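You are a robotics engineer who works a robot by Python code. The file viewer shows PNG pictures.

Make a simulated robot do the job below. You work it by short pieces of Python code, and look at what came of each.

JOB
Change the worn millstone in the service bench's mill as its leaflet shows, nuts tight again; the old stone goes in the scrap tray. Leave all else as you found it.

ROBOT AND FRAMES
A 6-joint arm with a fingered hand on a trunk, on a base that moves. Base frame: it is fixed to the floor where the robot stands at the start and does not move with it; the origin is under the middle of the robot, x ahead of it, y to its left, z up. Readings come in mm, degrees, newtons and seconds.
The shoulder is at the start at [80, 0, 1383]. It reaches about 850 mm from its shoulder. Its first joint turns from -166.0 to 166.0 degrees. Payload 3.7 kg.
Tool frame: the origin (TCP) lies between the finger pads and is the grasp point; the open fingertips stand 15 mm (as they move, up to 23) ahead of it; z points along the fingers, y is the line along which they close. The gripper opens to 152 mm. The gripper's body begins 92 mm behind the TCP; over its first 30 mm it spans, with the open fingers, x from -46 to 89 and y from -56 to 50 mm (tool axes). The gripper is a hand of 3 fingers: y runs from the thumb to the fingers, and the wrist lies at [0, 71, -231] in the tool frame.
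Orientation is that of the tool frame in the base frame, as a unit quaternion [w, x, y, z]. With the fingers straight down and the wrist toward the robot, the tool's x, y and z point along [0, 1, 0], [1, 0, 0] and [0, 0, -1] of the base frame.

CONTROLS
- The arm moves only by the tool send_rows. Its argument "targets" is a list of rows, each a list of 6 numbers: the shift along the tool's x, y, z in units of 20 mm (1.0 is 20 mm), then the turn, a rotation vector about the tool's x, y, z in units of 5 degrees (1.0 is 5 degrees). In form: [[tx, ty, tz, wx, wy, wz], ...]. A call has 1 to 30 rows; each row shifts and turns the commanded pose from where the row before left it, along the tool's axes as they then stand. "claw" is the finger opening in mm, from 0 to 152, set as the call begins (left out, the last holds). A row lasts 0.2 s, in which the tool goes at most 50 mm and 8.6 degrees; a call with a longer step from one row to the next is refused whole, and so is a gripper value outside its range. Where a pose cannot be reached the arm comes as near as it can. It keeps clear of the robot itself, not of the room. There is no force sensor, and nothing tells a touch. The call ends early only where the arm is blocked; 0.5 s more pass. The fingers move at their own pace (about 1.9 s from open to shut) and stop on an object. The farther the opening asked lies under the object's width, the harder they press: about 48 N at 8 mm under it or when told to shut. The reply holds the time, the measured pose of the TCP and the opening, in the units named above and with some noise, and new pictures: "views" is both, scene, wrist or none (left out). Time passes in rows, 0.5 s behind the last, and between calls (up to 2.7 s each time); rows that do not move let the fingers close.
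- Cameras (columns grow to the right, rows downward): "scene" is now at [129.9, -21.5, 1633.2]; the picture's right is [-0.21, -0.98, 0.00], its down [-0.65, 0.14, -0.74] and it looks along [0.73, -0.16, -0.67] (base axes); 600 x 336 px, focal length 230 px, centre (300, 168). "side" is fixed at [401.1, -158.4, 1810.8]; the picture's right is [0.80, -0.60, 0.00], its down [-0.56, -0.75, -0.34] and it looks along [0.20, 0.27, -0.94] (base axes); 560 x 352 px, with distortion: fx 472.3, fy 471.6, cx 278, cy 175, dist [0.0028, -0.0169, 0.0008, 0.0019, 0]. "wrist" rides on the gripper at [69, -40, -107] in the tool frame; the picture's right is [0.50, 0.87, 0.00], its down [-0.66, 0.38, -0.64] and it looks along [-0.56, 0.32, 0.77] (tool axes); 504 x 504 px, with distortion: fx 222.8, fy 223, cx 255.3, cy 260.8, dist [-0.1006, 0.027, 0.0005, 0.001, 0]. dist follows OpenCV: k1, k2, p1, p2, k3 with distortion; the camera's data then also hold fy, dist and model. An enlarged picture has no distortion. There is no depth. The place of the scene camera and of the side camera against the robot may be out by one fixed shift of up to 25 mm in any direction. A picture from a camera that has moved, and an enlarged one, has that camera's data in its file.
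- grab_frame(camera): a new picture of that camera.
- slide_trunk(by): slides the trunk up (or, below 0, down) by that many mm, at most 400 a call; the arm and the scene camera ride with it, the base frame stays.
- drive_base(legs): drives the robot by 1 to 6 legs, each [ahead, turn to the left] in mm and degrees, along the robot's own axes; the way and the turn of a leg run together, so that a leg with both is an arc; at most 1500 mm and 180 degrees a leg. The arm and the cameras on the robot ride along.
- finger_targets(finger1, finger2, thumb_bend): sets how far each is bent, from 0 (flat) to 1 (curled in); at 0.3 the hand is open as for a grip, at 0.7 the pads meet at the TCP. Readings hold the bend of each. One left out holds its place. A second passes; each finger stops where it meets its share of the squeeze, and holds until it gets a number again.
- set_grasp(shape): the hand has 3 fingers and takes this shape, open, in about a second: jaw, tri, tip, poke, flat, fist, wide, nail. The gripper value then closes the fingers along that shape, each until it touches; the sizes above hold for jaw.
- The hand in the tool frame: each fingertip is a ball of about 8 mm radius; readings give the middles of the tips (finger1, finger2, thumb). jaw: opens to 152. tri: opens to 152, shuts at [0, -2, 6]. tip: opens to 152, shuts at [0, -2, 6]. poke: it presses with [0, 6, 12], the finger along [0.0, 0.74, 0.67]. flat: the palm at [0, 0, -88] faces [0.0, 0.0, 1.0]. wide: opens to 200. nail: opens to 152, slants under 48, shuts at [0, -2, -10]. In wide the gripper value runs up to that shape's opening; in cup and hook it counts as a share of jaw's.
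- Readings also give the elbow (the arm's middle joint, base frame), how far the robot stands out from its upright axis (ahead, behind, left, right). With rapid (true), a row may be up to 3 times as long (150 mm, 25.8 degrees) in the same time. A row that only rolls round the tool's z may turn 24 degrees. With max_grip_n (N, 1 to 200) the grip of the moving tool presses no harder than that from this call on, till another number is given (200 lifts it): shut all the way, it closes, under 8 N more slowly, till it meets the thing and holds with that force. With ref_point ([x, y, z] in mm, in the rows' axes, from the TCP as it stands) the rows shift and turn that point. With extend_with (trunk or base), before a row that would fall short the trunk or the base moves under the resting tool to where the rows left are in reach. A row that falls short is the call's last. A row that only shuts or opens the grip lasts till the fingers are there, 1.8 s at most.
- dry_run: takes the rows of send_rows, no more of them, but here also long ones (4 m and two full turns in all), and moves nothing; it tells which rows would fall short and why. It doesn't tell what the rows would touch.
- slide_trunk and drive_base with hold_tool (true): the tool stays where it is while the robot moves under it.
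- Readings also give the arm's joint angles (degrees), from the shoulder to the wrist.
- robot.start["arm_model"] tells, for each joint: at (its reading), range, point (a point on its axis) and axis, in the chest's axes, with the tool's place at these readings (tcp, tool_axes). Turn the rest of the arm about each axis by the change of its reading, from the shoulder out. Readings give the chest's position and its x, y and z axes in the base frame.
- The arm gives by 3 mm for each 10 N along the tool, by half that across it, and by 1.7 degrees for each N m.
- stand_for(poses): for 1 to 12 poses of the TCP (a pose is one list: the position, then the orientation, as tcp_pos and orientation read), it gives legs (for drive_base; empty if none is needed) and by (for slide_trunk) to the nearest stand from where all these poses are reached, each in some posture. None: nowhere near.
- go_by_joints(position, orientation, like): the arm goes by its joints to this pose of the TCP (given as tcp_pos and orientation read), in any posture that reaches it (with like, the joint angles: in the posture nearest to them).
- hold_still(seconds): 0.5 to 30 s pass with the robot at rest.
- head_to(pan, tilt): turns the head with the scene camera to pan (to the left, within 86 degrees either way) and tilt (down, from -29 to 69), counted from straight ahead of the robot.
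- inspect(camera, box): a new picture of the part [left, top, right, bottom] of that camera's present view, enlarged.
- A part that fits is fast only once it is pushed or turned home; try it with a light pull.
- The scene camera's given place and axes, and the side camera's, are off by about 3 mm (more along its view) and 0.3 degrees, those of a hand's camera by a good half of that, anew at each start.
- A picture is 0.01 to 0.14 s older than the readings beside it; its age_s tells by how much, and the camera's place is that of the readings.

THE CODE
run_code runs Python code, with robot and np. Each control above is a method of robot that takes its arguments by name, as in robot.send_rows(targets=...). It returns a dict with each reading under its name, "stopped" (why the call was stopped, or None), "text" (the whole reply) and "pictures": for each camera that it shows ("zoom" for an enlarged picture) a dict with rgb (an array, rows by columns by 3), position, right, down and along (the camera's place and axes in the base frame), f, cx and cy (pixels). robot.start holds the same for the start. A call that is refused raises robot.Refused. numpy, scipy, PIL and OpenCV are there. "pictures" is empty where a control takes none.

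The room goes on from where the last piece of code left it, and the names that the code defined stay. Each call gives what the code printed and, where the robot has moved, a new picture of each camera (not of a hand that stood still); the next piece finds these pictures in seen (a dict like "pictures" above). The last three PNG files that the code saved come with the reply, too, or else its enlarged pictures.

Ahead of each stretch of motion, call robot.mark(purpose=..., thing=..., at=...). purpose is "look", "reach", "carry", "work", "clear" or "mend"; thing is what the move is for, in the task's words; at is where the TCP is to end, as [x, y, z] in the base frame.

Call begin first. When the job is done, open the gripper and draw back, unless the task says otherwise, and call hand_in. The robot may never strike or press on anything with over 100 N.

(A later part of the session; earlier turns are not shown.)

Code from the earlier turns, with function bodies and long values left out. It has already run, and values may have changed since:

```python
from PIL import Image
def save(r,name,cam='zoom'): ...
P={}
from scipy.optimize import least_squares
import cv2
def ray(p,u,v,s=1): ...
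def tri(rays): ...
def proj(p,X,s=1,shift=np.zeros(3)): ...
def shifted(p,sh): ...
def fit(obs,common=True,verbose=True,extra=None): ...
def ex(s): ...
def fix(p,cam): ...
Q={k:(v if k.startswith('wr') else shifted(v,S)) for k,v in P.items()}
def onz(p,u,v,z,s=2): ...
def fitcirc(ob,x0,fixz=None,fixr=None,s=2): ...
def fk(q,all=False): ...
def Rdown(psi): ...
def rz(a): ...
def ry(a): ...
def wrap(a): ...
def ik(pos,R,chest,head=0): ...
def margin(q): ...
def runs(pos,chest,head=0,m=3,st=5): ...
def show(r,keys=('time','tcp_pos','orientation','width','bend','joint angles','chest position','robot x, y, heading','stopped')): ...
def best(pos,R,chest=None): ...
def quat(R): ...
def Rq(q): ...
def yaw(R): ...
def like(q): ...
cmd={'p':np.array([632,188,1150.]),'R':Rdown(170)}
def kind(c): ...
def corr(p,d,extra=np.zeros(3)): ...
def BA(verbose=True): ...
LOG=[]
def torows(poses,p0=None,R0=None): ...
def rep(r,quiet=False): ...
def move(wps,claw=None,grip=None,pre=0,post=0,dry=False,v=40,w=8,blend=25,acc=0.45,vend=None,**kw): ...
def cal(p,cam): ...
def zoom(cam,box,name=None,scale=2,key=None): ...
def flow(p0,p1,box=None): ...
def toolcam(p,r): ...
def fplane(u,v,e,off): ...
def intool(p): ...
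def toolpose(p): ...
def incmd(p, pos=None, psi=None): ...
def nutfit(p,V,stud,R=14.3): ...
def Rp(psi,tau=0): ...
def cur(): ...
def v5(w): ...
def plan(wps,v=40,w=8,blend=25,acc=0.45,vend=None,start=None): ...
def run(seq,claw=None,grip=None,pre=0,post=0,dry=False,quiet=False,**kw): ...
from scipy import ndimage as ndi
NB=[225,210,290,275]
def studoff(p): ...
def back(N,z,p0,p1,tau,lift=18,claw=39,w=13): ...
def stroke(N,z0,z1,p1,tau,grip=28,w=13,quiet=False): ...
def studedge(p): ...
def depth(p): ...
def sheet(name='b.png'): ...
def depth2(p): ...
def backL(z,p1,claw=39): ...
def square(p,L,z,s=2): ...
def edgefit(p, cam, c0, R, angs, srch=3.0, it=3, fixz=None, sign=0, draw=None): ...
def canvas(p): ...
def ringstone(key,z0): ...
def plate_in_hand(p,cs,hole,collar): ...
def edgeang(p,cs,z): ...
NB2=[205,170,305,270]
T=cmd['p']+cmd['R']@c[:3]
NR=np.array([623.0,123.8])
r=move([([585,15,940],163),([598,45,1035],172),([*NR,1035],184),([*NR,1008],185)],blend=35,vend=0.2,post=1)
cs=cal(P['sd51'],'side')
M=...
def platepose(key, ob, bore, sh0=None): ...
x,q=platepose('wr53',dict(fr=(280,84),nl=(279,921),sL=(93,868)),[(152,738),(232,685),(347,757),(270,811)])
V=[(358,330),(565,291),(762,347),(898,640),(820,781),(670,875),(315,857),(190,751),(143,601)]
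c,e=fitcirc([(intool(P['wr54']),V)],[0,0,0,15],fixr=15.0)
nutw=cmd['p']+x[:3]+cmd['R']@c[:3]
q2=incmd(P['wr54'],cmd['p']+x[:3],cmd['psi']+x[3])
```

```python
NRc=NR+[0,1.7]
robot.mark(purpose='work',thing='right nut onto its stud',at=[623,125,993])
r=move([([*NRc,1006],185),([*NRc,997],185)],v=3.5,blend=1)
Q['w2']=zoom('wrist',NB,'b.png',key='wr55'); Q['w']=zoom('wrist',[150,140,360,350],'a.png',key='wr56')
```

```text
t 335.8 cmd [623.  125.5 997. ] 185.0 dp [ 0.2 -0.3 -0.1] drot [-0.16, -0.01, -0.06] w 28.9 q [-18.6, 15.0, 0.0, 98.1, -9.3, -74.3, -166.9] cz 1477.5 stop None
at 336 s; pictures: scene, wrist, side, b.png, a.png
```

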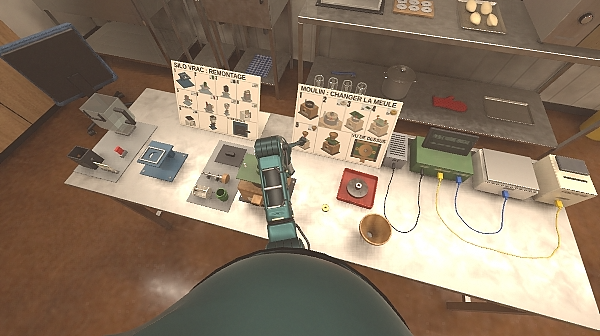

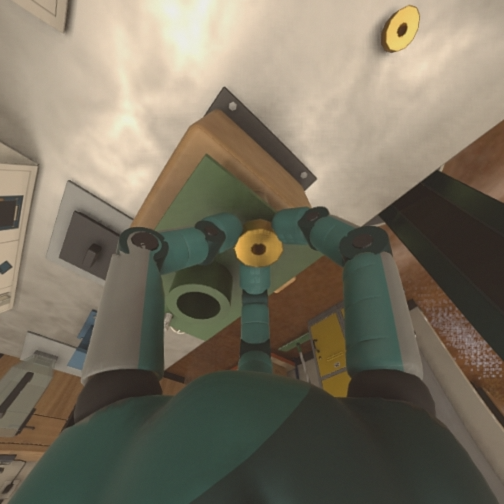

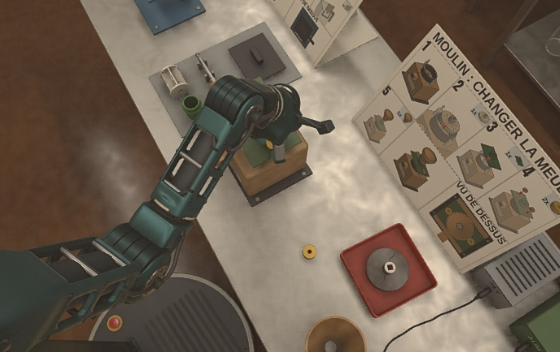

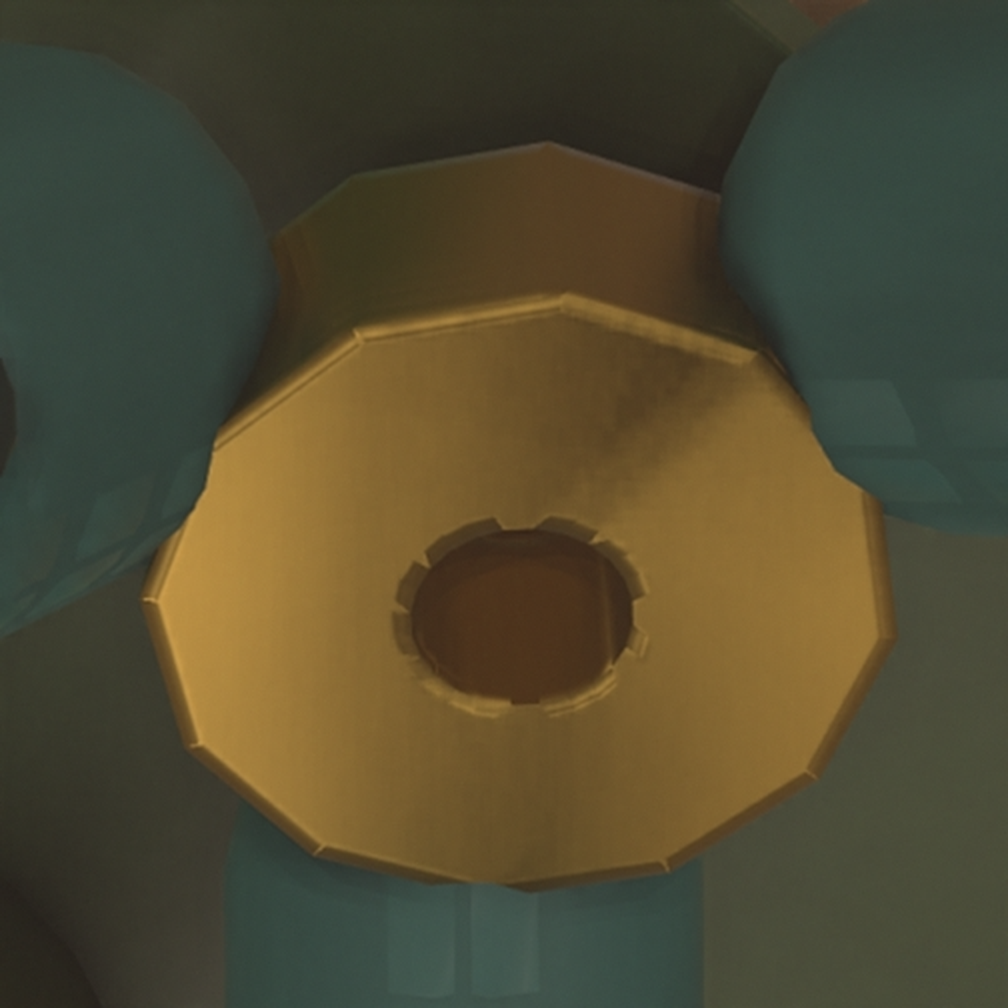

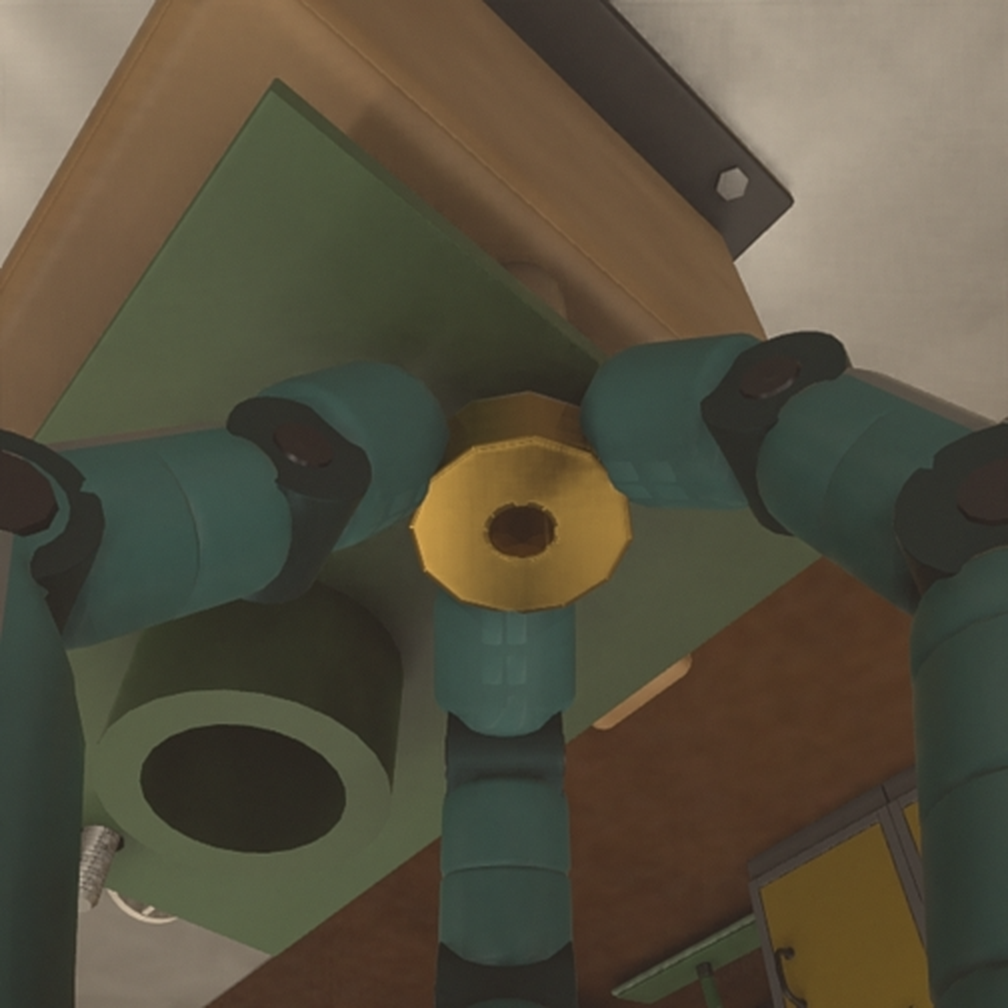

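```python
x,q=platepose('wr56',dict(fr=(272,90),nl=(271,954)),[(140,778),(225,724),(346,798),(268,853)])
nutw=cmd['p']+x[:3]+cmd['R']@c[:3]; print('nut top',nutw,'needed',M['sR'][:2]-nutw[:2])
```

```text
hand shift [ 1.33 -0.44 -1.2   0.14] res [ 0.45  1.01 -0.14  2.49 -0.71 -1.14  0.65  1.6   0.24]
nut top [622.97 123.84 997.15] needed [ 0.1  -0.05]
at 336 s; pictures: none, as the robot has not moved
```

```python
cmd['p']=cmd['p']+[1.1,-0.3,-1.1]
cN=np.array([c[0],c[1],0]); Nax=(cmd['p']+cmd['R']@cN)[:2]; print(Nax,cmd['p'])
robot.mark(purpose='work',thing='right nut: screw on',at=[623,124,987])
zt=993.0+c[2]-1.8
r=move([([*cmd['p'][:2],zt],185)],v=3)
p=zoom('wrist',NB,'a.png'); shots=[p]; print(depth2(p))
seq=plan([([*Nax,zt-0.4],95)],w=11,acc=0.4,start=np.r_[Nax,zt,185,0])
seq=[np.r_[s[:3]-Rdown(s[3])@cN,s[3:]] for s in seq]
r=run(seq,rapid=True); print(r['fingertips'])
p=zoom('wrist',NB,'b.png'); shots.append(p); print(depth2(p))
```

```text
[622.74 123.99] [624.1 125.2 995.9]
t 337.1 cmd [624.1  125.2  989.85] 185.0 dp [-1.5   0.3   1.85] drot [-0.24, -0.09, -0.06] w 28.0 q [-18.7, 14.8, 0.0, 97.3, -9.5, -73.2, -166.7] cz 1477.1 stop None
3.5
t 339.6 cmd [623.96 122.63 989.45] 95.0 dp [-0.26 -0.03  1.65] drot [-0.22, -0.12, 0.27] w 28.4 q [-24.8, 29.7, 0.0, 73.0, -41.1, -112.2, -83.3] cz 1476.8 stop None
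[[17.5, 9.8, 4.2], [-15.9, 9.1, 4.9], [0.8, -18.3, 3.9]]
6.2
at 340 s; pictures: scene, wrist, side, a.png, b.png
```

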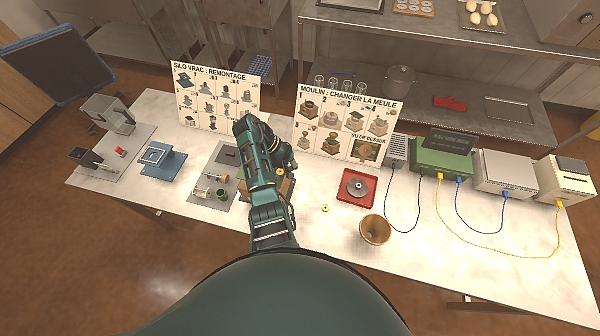

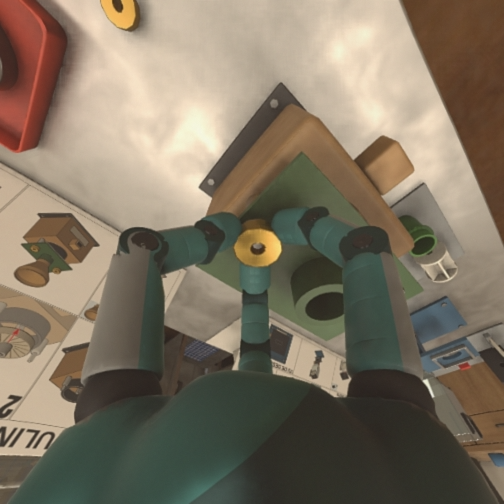

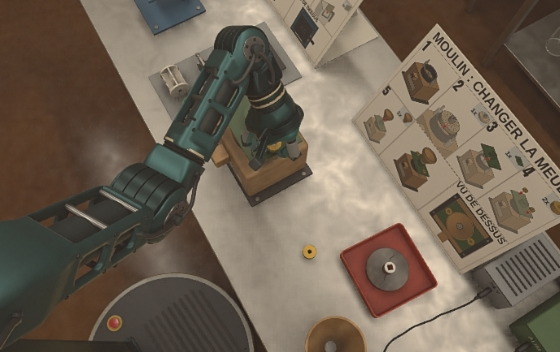

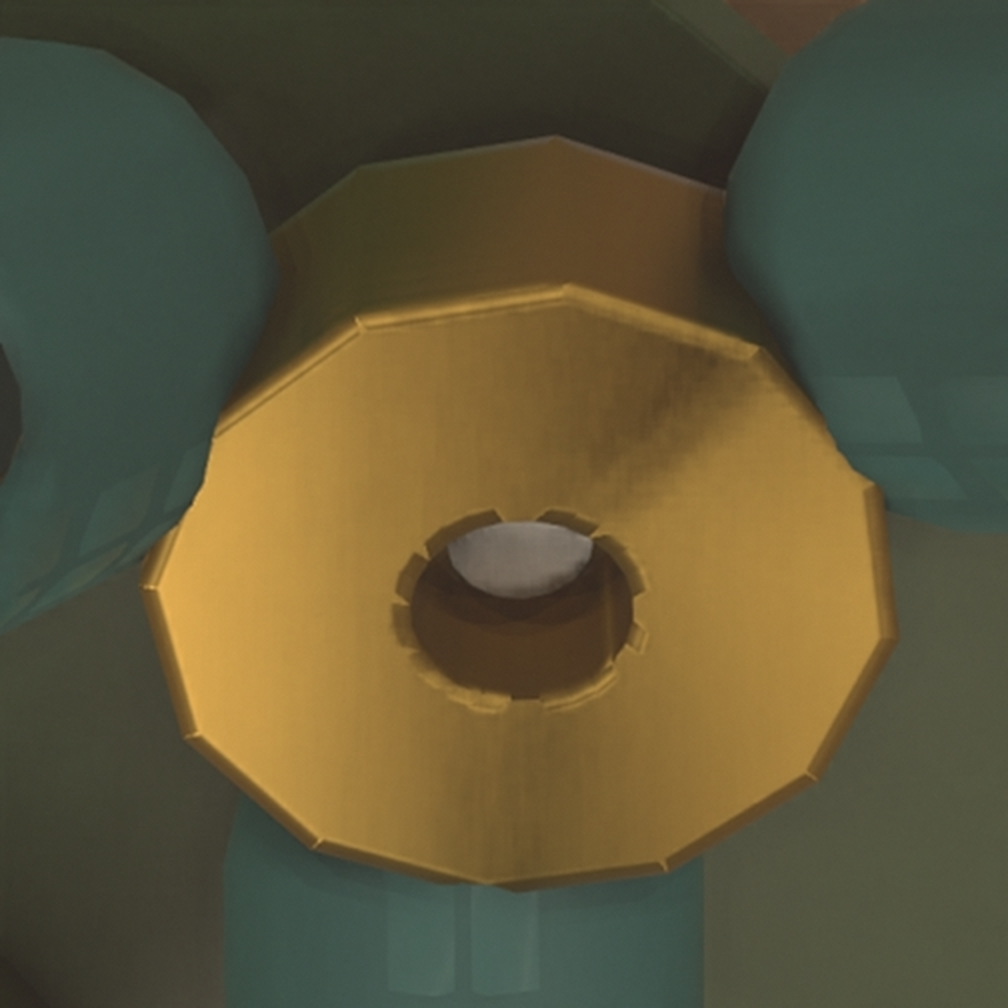

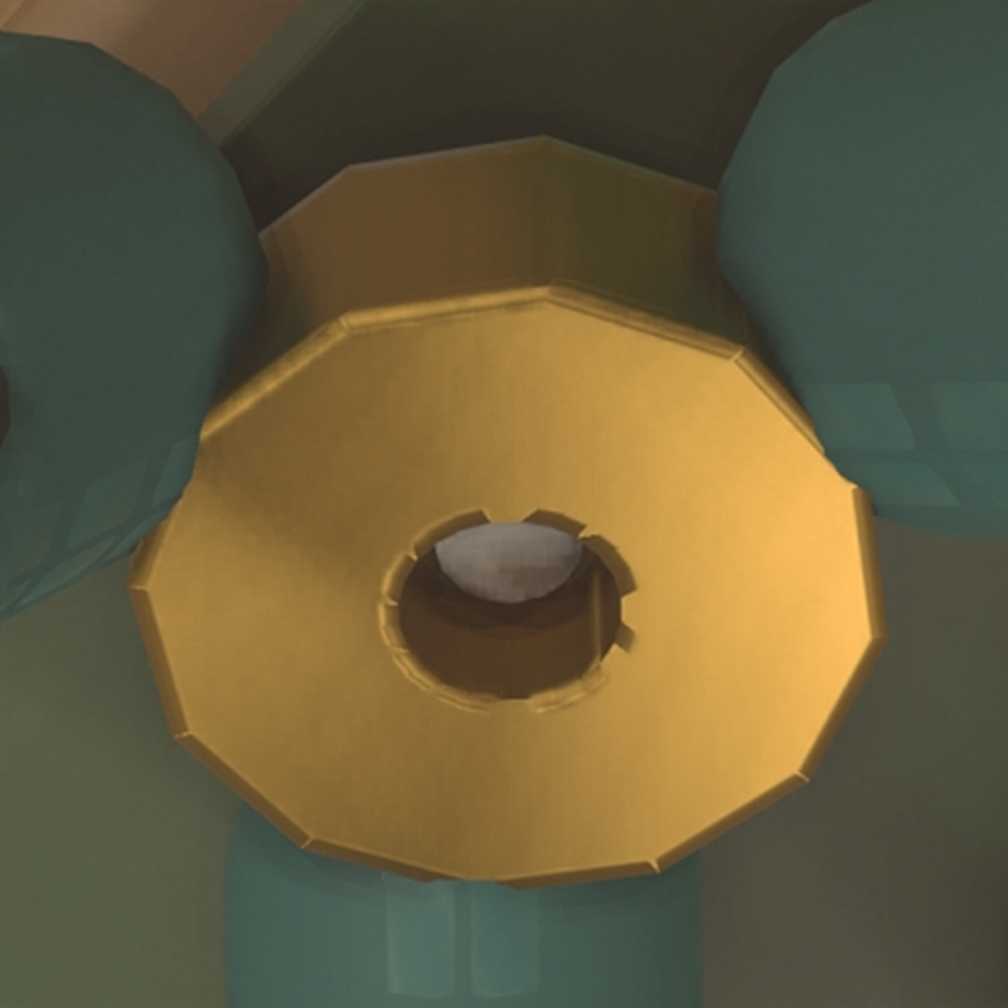

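```python
NR=np.array([622.9,123.6]); onR=90; hist=[3.5,6.2]
for i in range(14):
    h=6.1-onR/360*1.5; z=988.2+h
    back(NR,z,95,185,5,lift=max(18-h,10))
    r=stroke(NR,z,z-0.9,95,5,quiet=True); onR+=90
    p=zoom('wrist',NB); shots.append(p); d=depth2(p); hist.append(d); print(onR,d,LOG[-1][3],LOG[-1][4],r['width'])
    if i>1 and not d>hist[-3]+2: break
    if abs(LOG[-1][4][2])>0.9: break
sheet('c.png')
```

```text
180 5.9 [ 0.2  -0.3   0.17] [-0.38 -0.03 -0.42] 30.2
270 7.5 [-0.1  -0.5   1.75] [-0.39 -0.04 -0.2 ] 30.2
360 11.1 [ 1.   -0.9   0.22] [-0.5  -0.04 -0.2 ] 30.4
450 14.0 [ 2.1 -0.5  0.5] [-0.6  -0.28 -0.21] 29.4
540 16.2 [ 0.6  -0.2   0.07] [-0.28  0.08 -0.07] 24.4
630 19.0 [ 0.7  -0.3   0.45] [-0.5  -0.04 -0.2 ] 30.1
720 22.2 [ 1.1  -0.1   0.32] [-0.51  0.19 -0.31] 26.6
810 24.8 [1.3 0.4 0.4] [-0.28  0.2  -0.3 ] 30.3
900 27.2 [ 0.7  -0.3   2.17] [-0.51  0.19 -0.31] 26.5
990 30.2 [ 1.7  -0.4   0.15] [-0.49 -0.27 -0.2 ] 30.6
1080 32.4 [1.2  0.1  0.52] [-0.39  0.08 -0.31] 25.9
1170 35.4 [ 1.8 -0.4  1.6] [-0.38 -0.15 -0.2 ] 25.2
1260 37.8 [0.3  0.1  0.87] [-0.39  0.08 -0.19] 28.4
1350 40.4 [ 1.4  -1.4   0.75] [-0.39 -0.04 -0.2 ] 25.3
at 425 s; pictures: scene, wrist, side, c.png
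```

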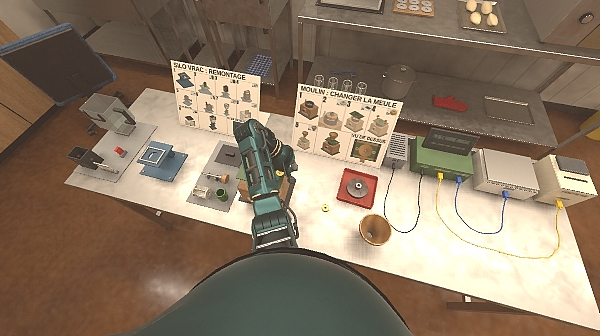

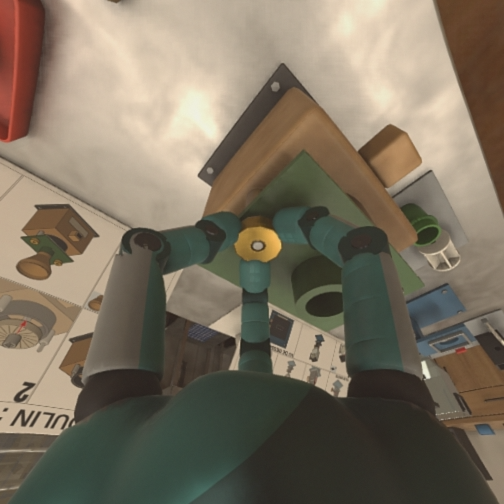

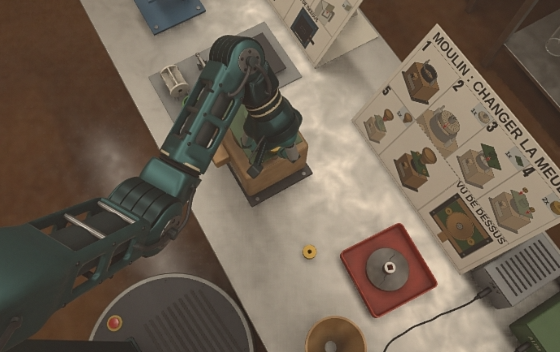

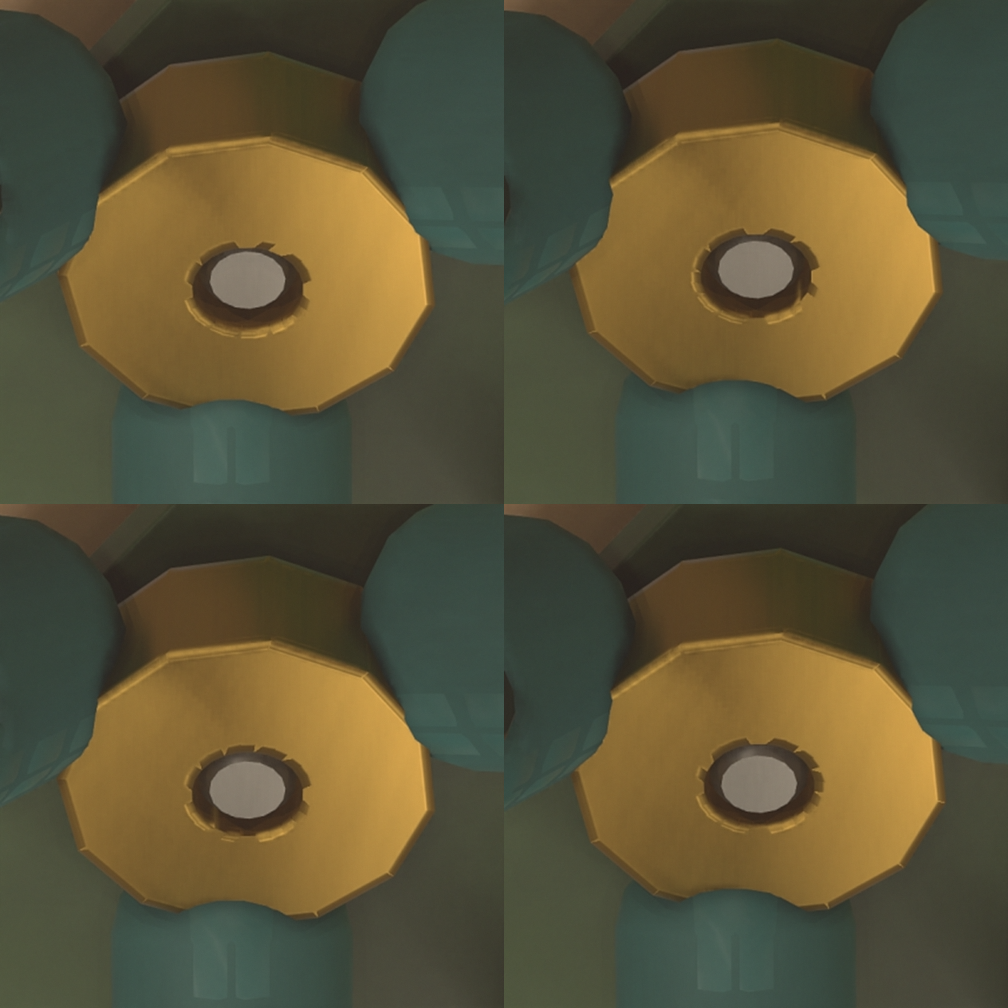

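```python
print('ref 90 deg open',depth2(P['wr13']),'180',depth2(P['wr14']))
back(NR,987.8,95,185,5,lift=18)
p0=zoom('wrist',NB)
r=stroke(NR,987.8,987.4,115,5,grip=42,w=11); onR+=70
p1=zoom('wrist',NB); print(depth2(p1))
r=move([([*NR,987.3],95,5)],w=6); onR+=20
p2=zoom('wrist',NB); print(depth2(p2))
Image.fromarray(np.hstack([p0['rgb'],p1['rgb'],p2['rgb']])).save('a.png')
```

```text
ref 90 deg open 38.3 180 36.4
t 431.9 cmd [622.9 123.6 987.4] 115.0 dp [ 0.6 -0.5  0.6] drot [-0.24, 0.32, -0.04] w 24.9 q [-24.0, 22.6, 0.0, 85.1, -38.4, -100.3, -99.2] cz 1477.2 stop None
41.5
t 433.5 cmd [622.9 123.6 987.3] 95.0 dp [ 1.2 -2.   1.2] drot [-0.3, 0.54, -0.06] w 25.7 q [-24.2, 26.4, 0.0, 78.6, -39.5, -110.6, -81.8] cz 1477.4 stop None
42.7
at 433 s; pictures: scene, wrist, side, a.png
```

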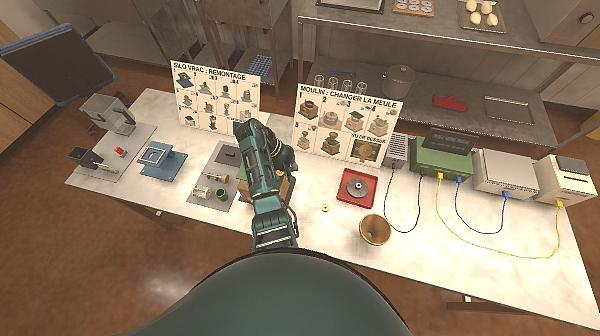

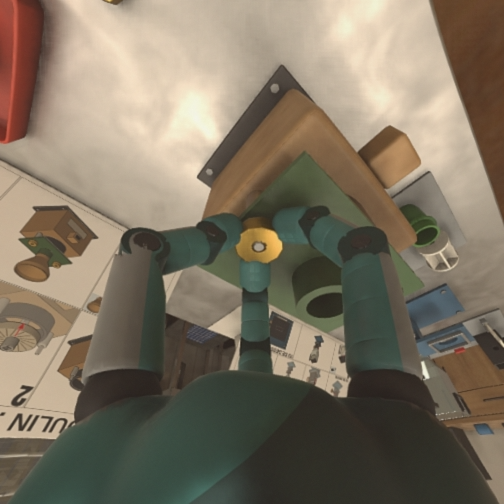

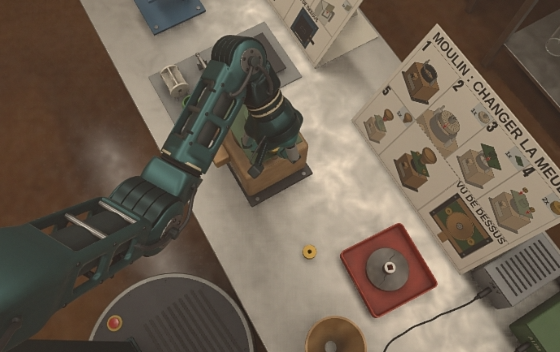

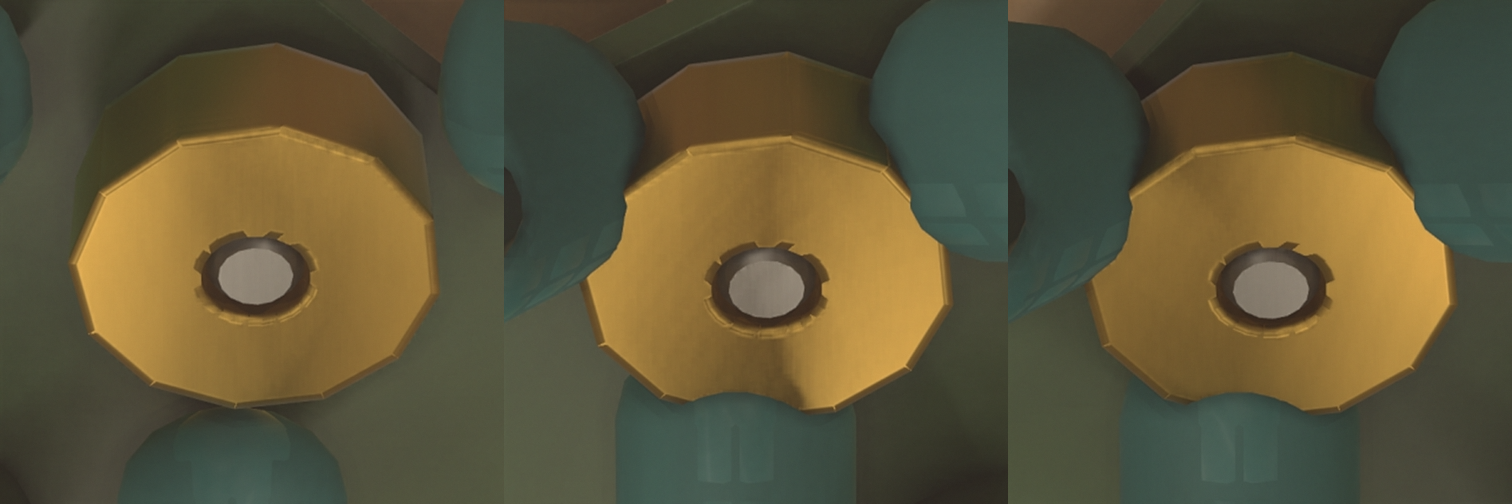

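```python
back(NR,987.5,95,185,5,lift=18)
p0=zoom('wrist',NB)
r=stroke(NR,987.5,987.3,165,5,grip=42,w=6)
p1=zoom('wrist',NB); print(depth2(p1))
Image.fromarray(np.hstack([p0['rgb'],p1['rgb']])).save('a.png')
```

```text
t 439.1 cmd [622.9 123.6 987.3] 165.0 dp [-0.7  0.9  0.3] drot [-0.44, 0.33, 0.14] w 28.7 q [-18.8, 16.0, 0.0, 95.3, -17.4, -77.8, -146.4] cz 1476.3 stop None
42.9
at 439 s; pictures: scene, wrist, side, a.png
```

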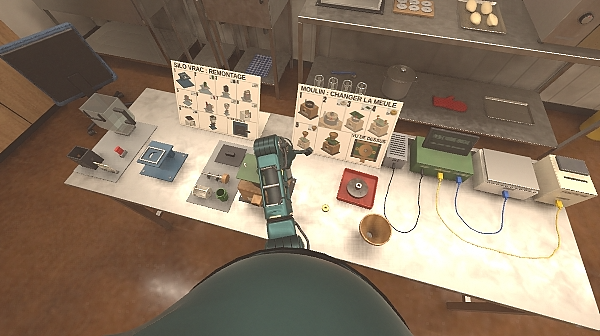

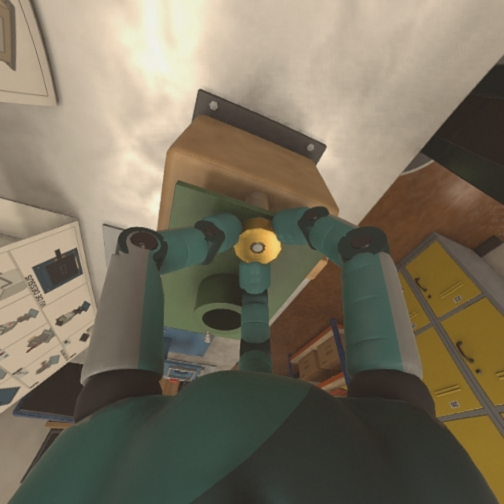

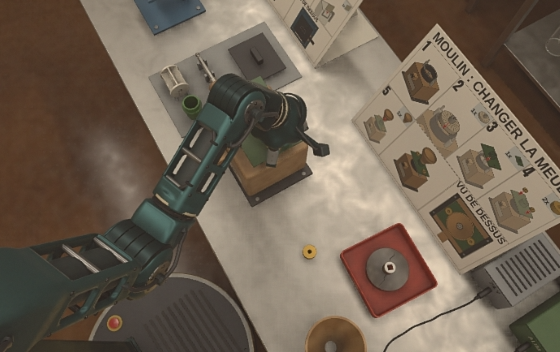

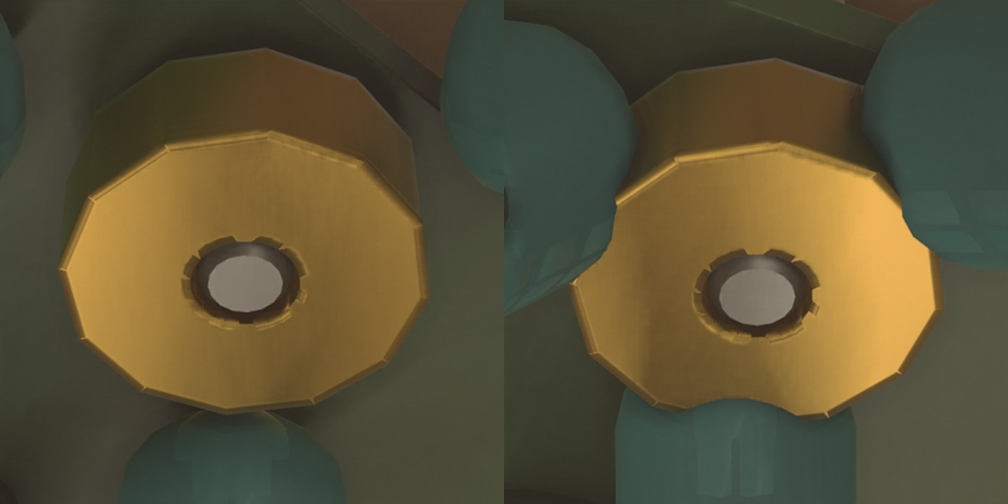

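```python
def nutang(p):
    # turn of the 12-sided top in the tool frame, mod 30, from the far outline
    im=cv2.GaussianBlur(p['rgb'],(3,3),0); hsv=cv2.cvtColor(im,cv2.COLOR_RGB2HSV).astype(float)
    gold=(hsv[...,0]>12)&(hsv[...,0]<32)&(hsv[...,1]>125)&(hsv[...,2]>70)
    lab,n=ndi.label(gold); g=ndi.binary_fill_holes(lab==(np.argmax(np.bincount(lab.ravel())[1:])+1))
    C=max(cv2.findContours(g.astype(np.uint8),cv2.RETR_EXTERNAL,cv2.CHAIN_APPROX_NONE)[0],key=len)[:,0].astype(float)
    cx=(C[:,0].min()+C[:,0].max())/2; yb=C[:,1].max()
    C=C[(C[:,1]>yb-135)&(np.abs(C[:,0]-235)>95)][::3]
    pr=dict(p); wt=intool(pr)
    X=np.array([onz(wt,u,v,1.0,1)[:2] for u,v in C])
    best_=None
    for a0 in (0,10,20):
        def res(x):
            d=X-x[:2]; th=(np.degrees(np.arctan2(d[:,1],d[:,0]))-x[3])%30-15
            return np.r_[np.hypot(*d.T)*np.cos(np.radians(th))-x[2],(x[2]-14.5)*3]
        so=least_squares(res,[0.5,0.5,14.5,a0],loss='soft_l1',f_scale=.1)
        if best_ is None or so.cost<best_.cost: best_=so
    return round(best_.x[3]%30,1)
print([nutang(p) for p in shots[-3:]+[p0,p1]])
a0=nutang(p1); L=[p1]
for psi in (150,135,120,105,95):
    r=move([([*NR,987.3],psi,5)],w=6)
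    p=zoom('wrist',NB); L.append(p); a=nutang(p); print(psi,a,depth2(p))
    if LOG[-1][4][2]>0.75 or abs((a-a0+15)%30-15)>3: break
Image.fromarray(np.hstack([p['rgb'] for p in L[-3:]])).save('b.png')
```

```text
[np.float64(7.4), np.float64(6.4), np.float64(7.1), np.float64(5.7), np.float64(6.1)]
t 440.4 cmd [622.9 123.6 987.3] 150.0 dp [-0.5  0.5  0.3] drot [0.02, 0.23, 0.48] w 28.7 q [-20.8, 17.2, 0.0, 93.5, -25.8, -83.0, -131.2] cz 1477.7 stop None
150 5.4 42.9
t 441.7 cmd [622.9 123.6 987.3] 135.0 dp [2.  0.3 1.7] drot [-0.24, 0.08, 0.33] w 28.8 q [-22.6, 19.0, 0.0, 90.7, -32.8, -89.8, -116.9] cz 1477.7 stop None
135 5.8 43.7
t 443.1 cmd [622.9 123.6 987.3] 120.0 dp [ 2.  -0.2  1.7] drot [-0.33, 0.36, 0.28] w 28.9 q [-23.7, 21.4, 0.0, 86.8, -37.2, -97.5, -103.6] cz 1477.7 stop None
120 5.5 43.2
t 444.4 cmd [622.9 123.6 987.3] 105.0 dp [ 1.1 -0.6 -0.1] drot [-0.22, 0.14, 0.64] w 28.8 q [-24.3, 24.1, 0.0, 82.4, -39.5, -105.1, -90.9] cz 1477.7 stop None
105 5.3 43.1
t 445.5 cmd [622.9 123.6 987.3] 95.0 dp [ 0.9 -0.8 -0.1] drot [-0.32, 0.41, 0.51] w 28.8 q [-24.3, 26.2, 0.0, 78.9, -39.6, -110.4, -82.3] cz 1476.6 stop None
95 4.9 43.7
at 445 s; pictures: scene, wrist, side, b.png
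```

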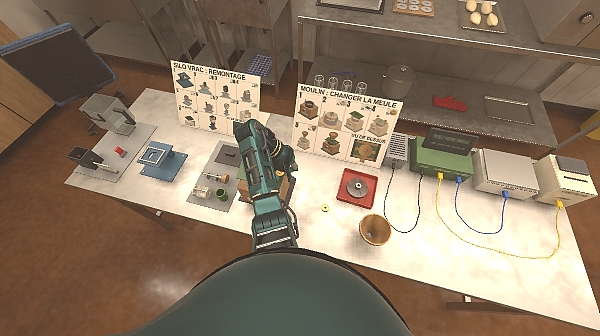

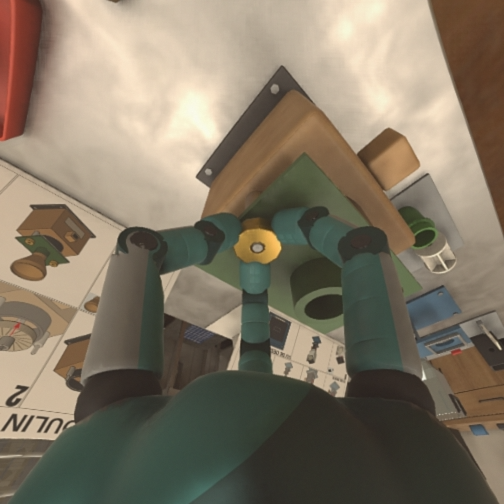

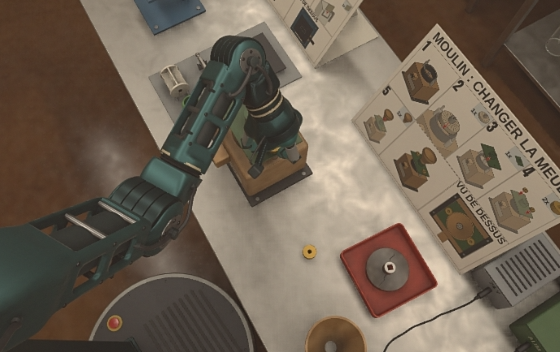

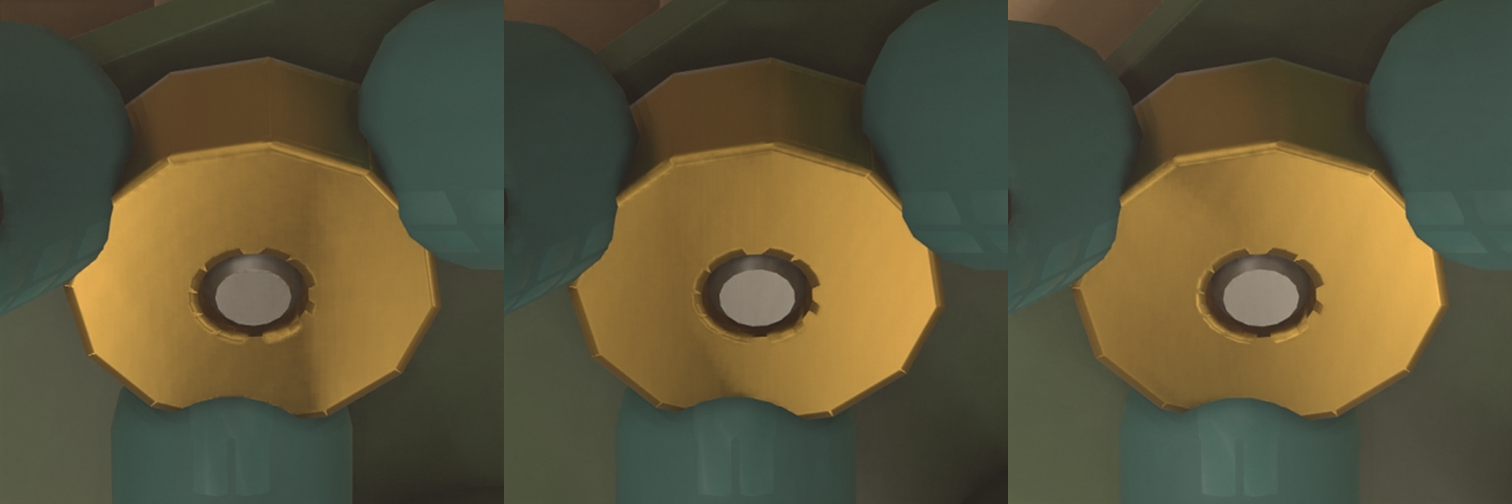

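```python
back(NR,987.3,95,185,5,lift=18); rep(cmd['r'])
p0=zoom('wrist',NB); a0=nutang(p0); L=[p0]; print(a0)
r=stroke(NR,987.3,987.2,175,5,grip=42,w=5)
for psi in (175,163,151):
    if psi!=175: r=move([([*NR,987.2],psi,5)],w=5)
    p=zoom('wrist',NB); L.append(p); a=nutang(p); print(psi,a,depth2(p))
    if LOG[-1][4][2]>1.2 or abs((a-a0+15)%30-15)>3: break
Image.fromarray(np.hstack([p['rgb'] for p in L[-3:]])).save('b.png')
```

```text
t 448.8 cmd [622.9 123.6 987.3] 185.0 dp [-2.   2.4  2.2] drot [-0.01, 0.07, 0.03] w 39.1 q [-15.5, 15.6, 0.0, 96.2, -3.2, -74.3, -168.2] cz 1475.2 stop None
3.2
t 450.5 cmd [622.9 123.6 987.2] 175.0 dp [0.4 2.4 0. ] drot [-0.04, 0.09, 0.79] w 30.9 q [-17.0, 15.4, 0.0, 96.1, -9.9, -75.1, -157.7] cz 1476.7 stop None
175 2.6 43.6
t 451.7 cmd [622.9 123.6 987.2] 163.0 dp [1.  1.6 0. ] drot [-0.18, 0.03, 0.81] w 31.1 q [-19.1, 16.0, 0.0, 95.3, -18.2, -78.1, -144.8] cz 1476.7 stop None
163 0.7 44.2
t 453.0 cmd [622.9 123.6 987.2] 151.0 dp [1.3 1.2 0. ] drot [-0.24, 0.14, 1.23] w 31.0 q [-20.7, 17.0, 0.0, 93.7, -25.1, -82.1, -132.8] cz 1477.9 stop None
151 29.7 45.2
at 453 s; pictures: scene, wrist, side, b.png
```

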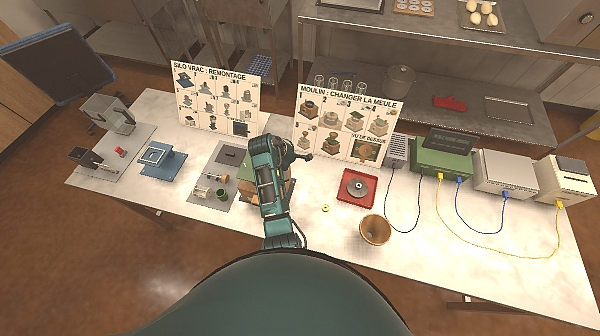

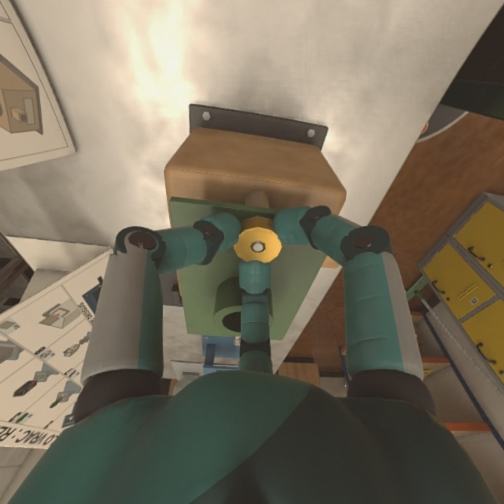

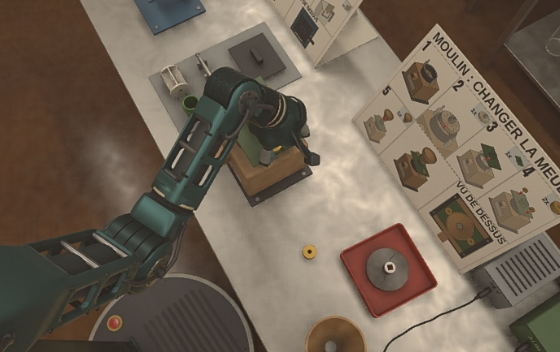

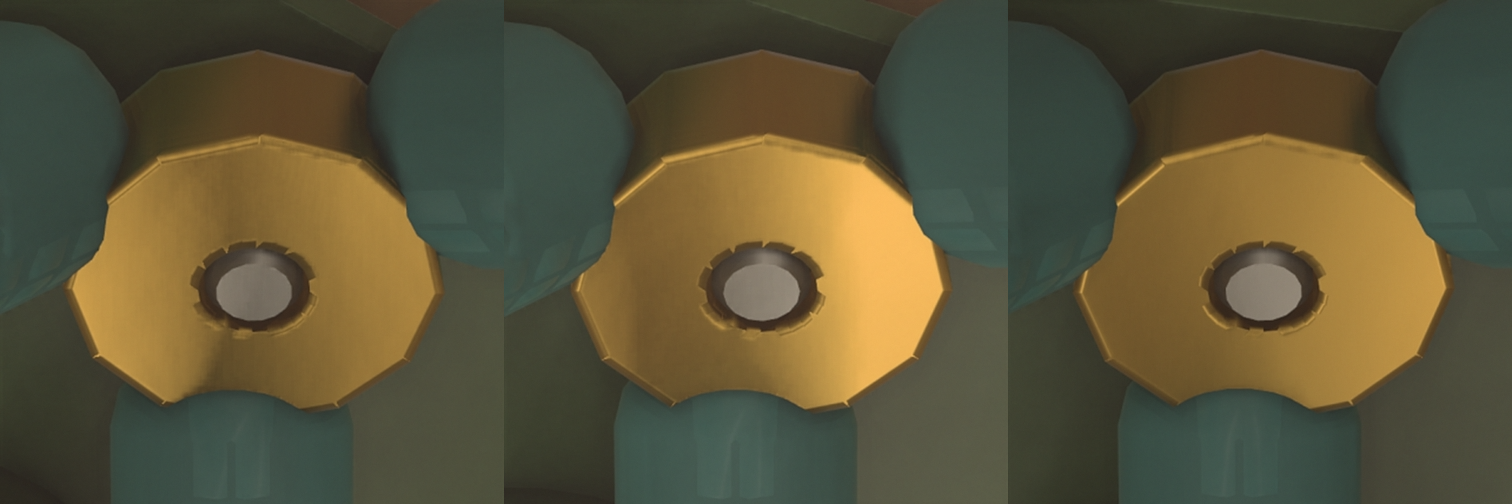

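```python
robot.mark(purpose='clear',thing='right nut',at=[623,124,1025])
s0=cur()+[0,0,1,1,0]
seq=plan([([*NR,1004],158,4),([*NR,1028],158,2)],v=14,start=s0,blend=6,vend=1)
r=run([s0]+seq,claw=33)
robot.mark(purpose='reach',thing='left nut',at=[579,-59,815])
N2t=np.array([579.3,-59.2])
r=move([([600,30,1020],155),([*N2t,930],150),([*N2t,844],150)],claw=42,blend=35,vend=0.25,post=1)
Q['w']=zoom('wrist',NB2,'a.png',key='wr60')
Q['sd61']=zoom('side',[205,70,315,175],'b.png',key='sd61')
```

```text
t 454.4 cmd [ 622.9  123.6 1028. ] 158.0 dp [-0.8  1.5  1.3] drot [0.21, -0.05, 0.14] w 32.4 q [-21.5, 18.7, 0.0, 100.2, -24.6, -87.7, -141.8] cz 1476.6 stop None
t 457.0 cmd [579.3 -59.2 844. ] 150.0 dp [0.  0.  0.2] drot [0.14, 0.21, 0.0] w 42.4 q [4.4, 5.2, 0.0, 78.3, -21.5, -48.5, -145.2] cz 1476.6 stop None
at 457 s; pictures: scene, wrist, side, a.png, b.png
```

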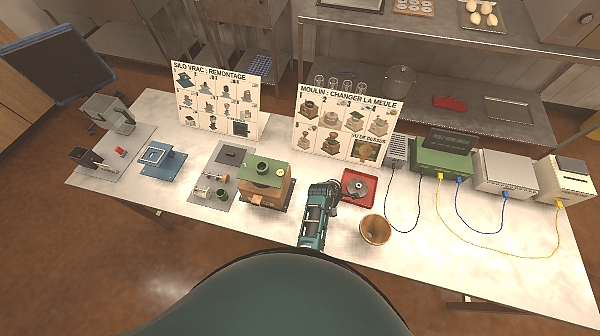

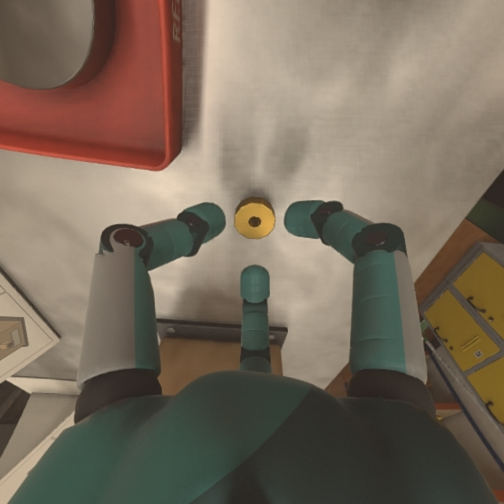

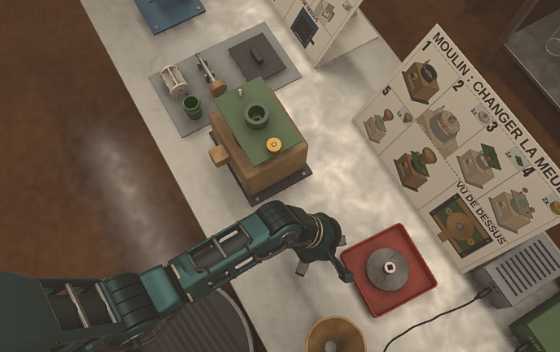

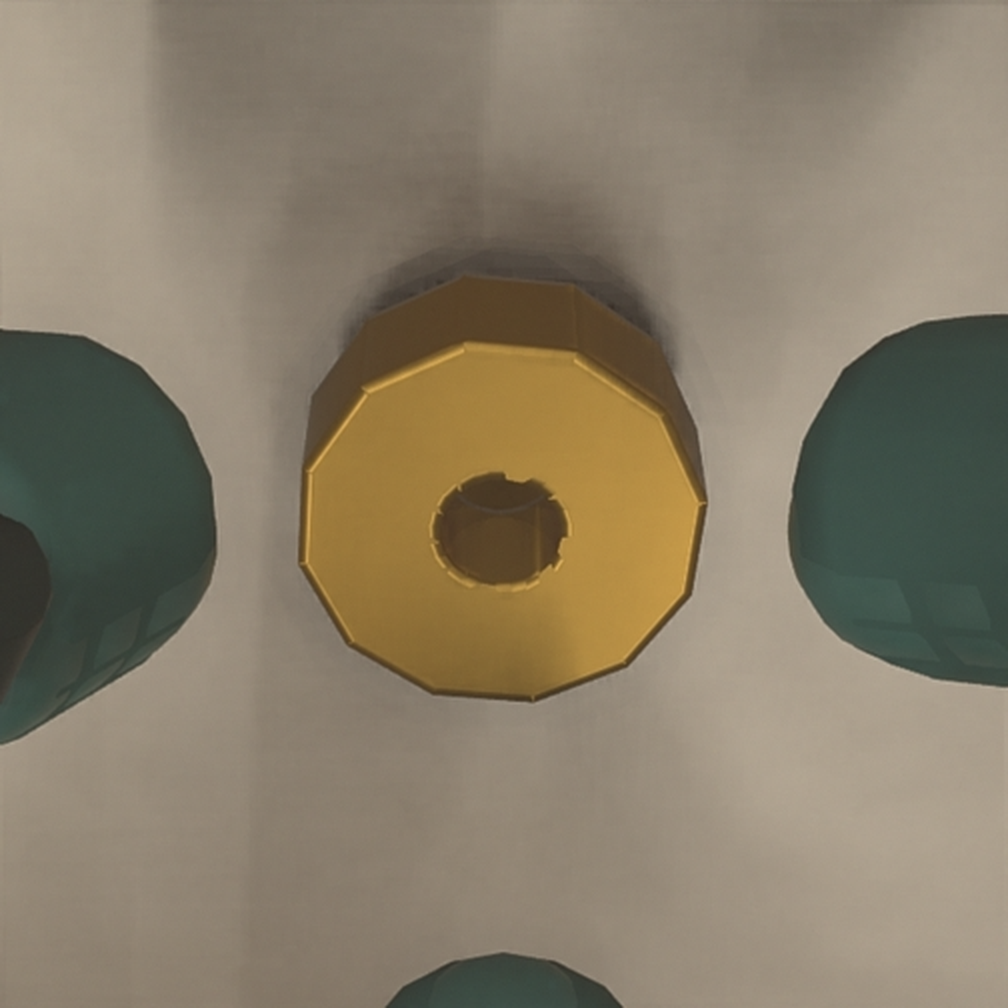

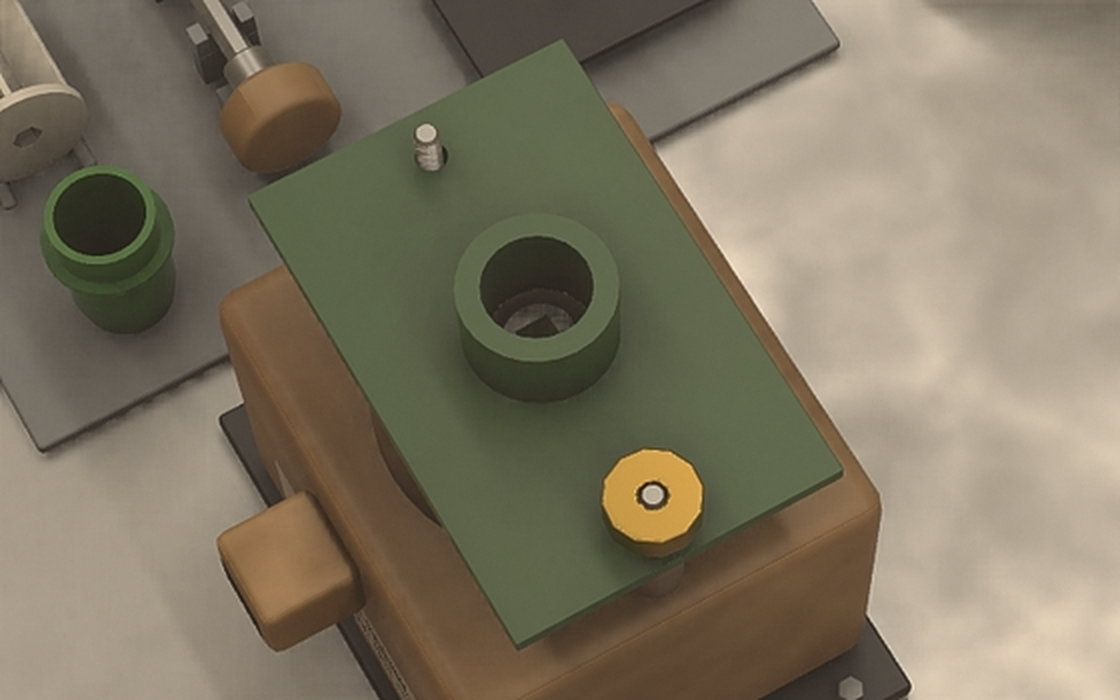

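```python
V=[(465,342),(577,350),(664,413),(708,503),(692,595),(628,665),(533,701),(432,695),(350,644),(300,563),(304,470),(363,389)]
c,e=fitcirc([(intool(P['wr60']),V)],[0,0,30,15],fixr=15.0); print(c,e,cmd['R']@c[:3])
T=cmd['p']+cmd['R']@c[:3]; T[2]+=1.2; print(T)
r=move([([*T[:2],T[2]+14],150),(T,150)],v=12,blend=4,vend=0.3)
r=run([],claw=18,grip=26,pre=1); print(r['fingertips'])
Q['w']=zoom('wrist',NB,key='wr62')
cs=cal(P['sd61'],'side')
M=dict(nl=onz(cs,249,199,971),nr=onz(cs,520,644,971),fr=onz(cs,843,471,971),fl=onz(cs,562,39,971),sR=onz(cs,652,494,987.7),sL=onz(cs,426,133,987.7))
M['col']=edgefit(P['sd61'],cs,[631.5,192.3,999.6],16.5,np.arange(0,360,8),srch=2,fixz=999.6)[0]; print(M)
assert 22<r['width']<33
robot.mark(purpose='carry',thing='left nut',at=[638,259,993])
NL=np.array([638.6,259.2])
r=move([([580,-55,940],153),([592,20,1050],162),([*NL,1050],180),([*NL,1009],181)],blend=35,vend=0.2,post=1)
Q['w']=zoom('wrist',[150,90,410,350],'a.png',key='wr63'); Q['w2']=zoom('wrist',NB,'b.png',key='wr64'); Q['s']=zoom('side',[215,60,275,115],'c.png',key='sd63')
```

```text
[ 0.2  -0.83 31.03 15.  ] 0.09654450346071225 [  0.62  -0.58 -31.03]
[579.92 -59.78 814.17]
t 458.4 cmd [579.92 -59.78 814.17] 150.0 dp [-1.62  0.78  2.33] drot [0.14, 0.21, 0.0] w 42.4 q [4.5, 6.9, 0.0, 69.4, -24.2, -41.9, -141.4] cz 1476.6 stop None
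t 459.3 cmd [579.92 -59.78 814.17] 150.0 dp [-1.52  0.78  2.23] drot [0.14, 0.21, 0.0] w 23.4 q [4.5, 7.0, 0.0, 69.3, -24.2, -41.9, -141.4] cz 1476.6 stop None
[[18.0, 10.1, 6.8], [-16.6, 10.2, 4.8], [0.1, -18.5, 5.7]]
{'nl': array([586.82, 281.19, 971.  ]), 'nr': array([568.83, 114.52, 971.  ]), 'fr': array([676.73, 102.23, 971.  ]), 'fl': array([695.88, 269.88, 971.  ]), 'sR': array([623.07, 123.79, 987.7 ]), 'sL': array([638.55, 259.16, 987.7 ]), 'col': array([631.96, 192.45, 999.6 ])}
t 463.2 cmd [ 638.6  259.2 1009. ] 181.0 dp [-1.7  2.7  2.7] drot [-0.25, 0.24, -0.19] w 24.2 q [-35.1, 28.6, 0.0, 79.4, -22.1, -74.7, -146.4] cz 1476.6 stop None
at 463 s; pictures: scene, wrist, side, a.png, b.png, c.png
```

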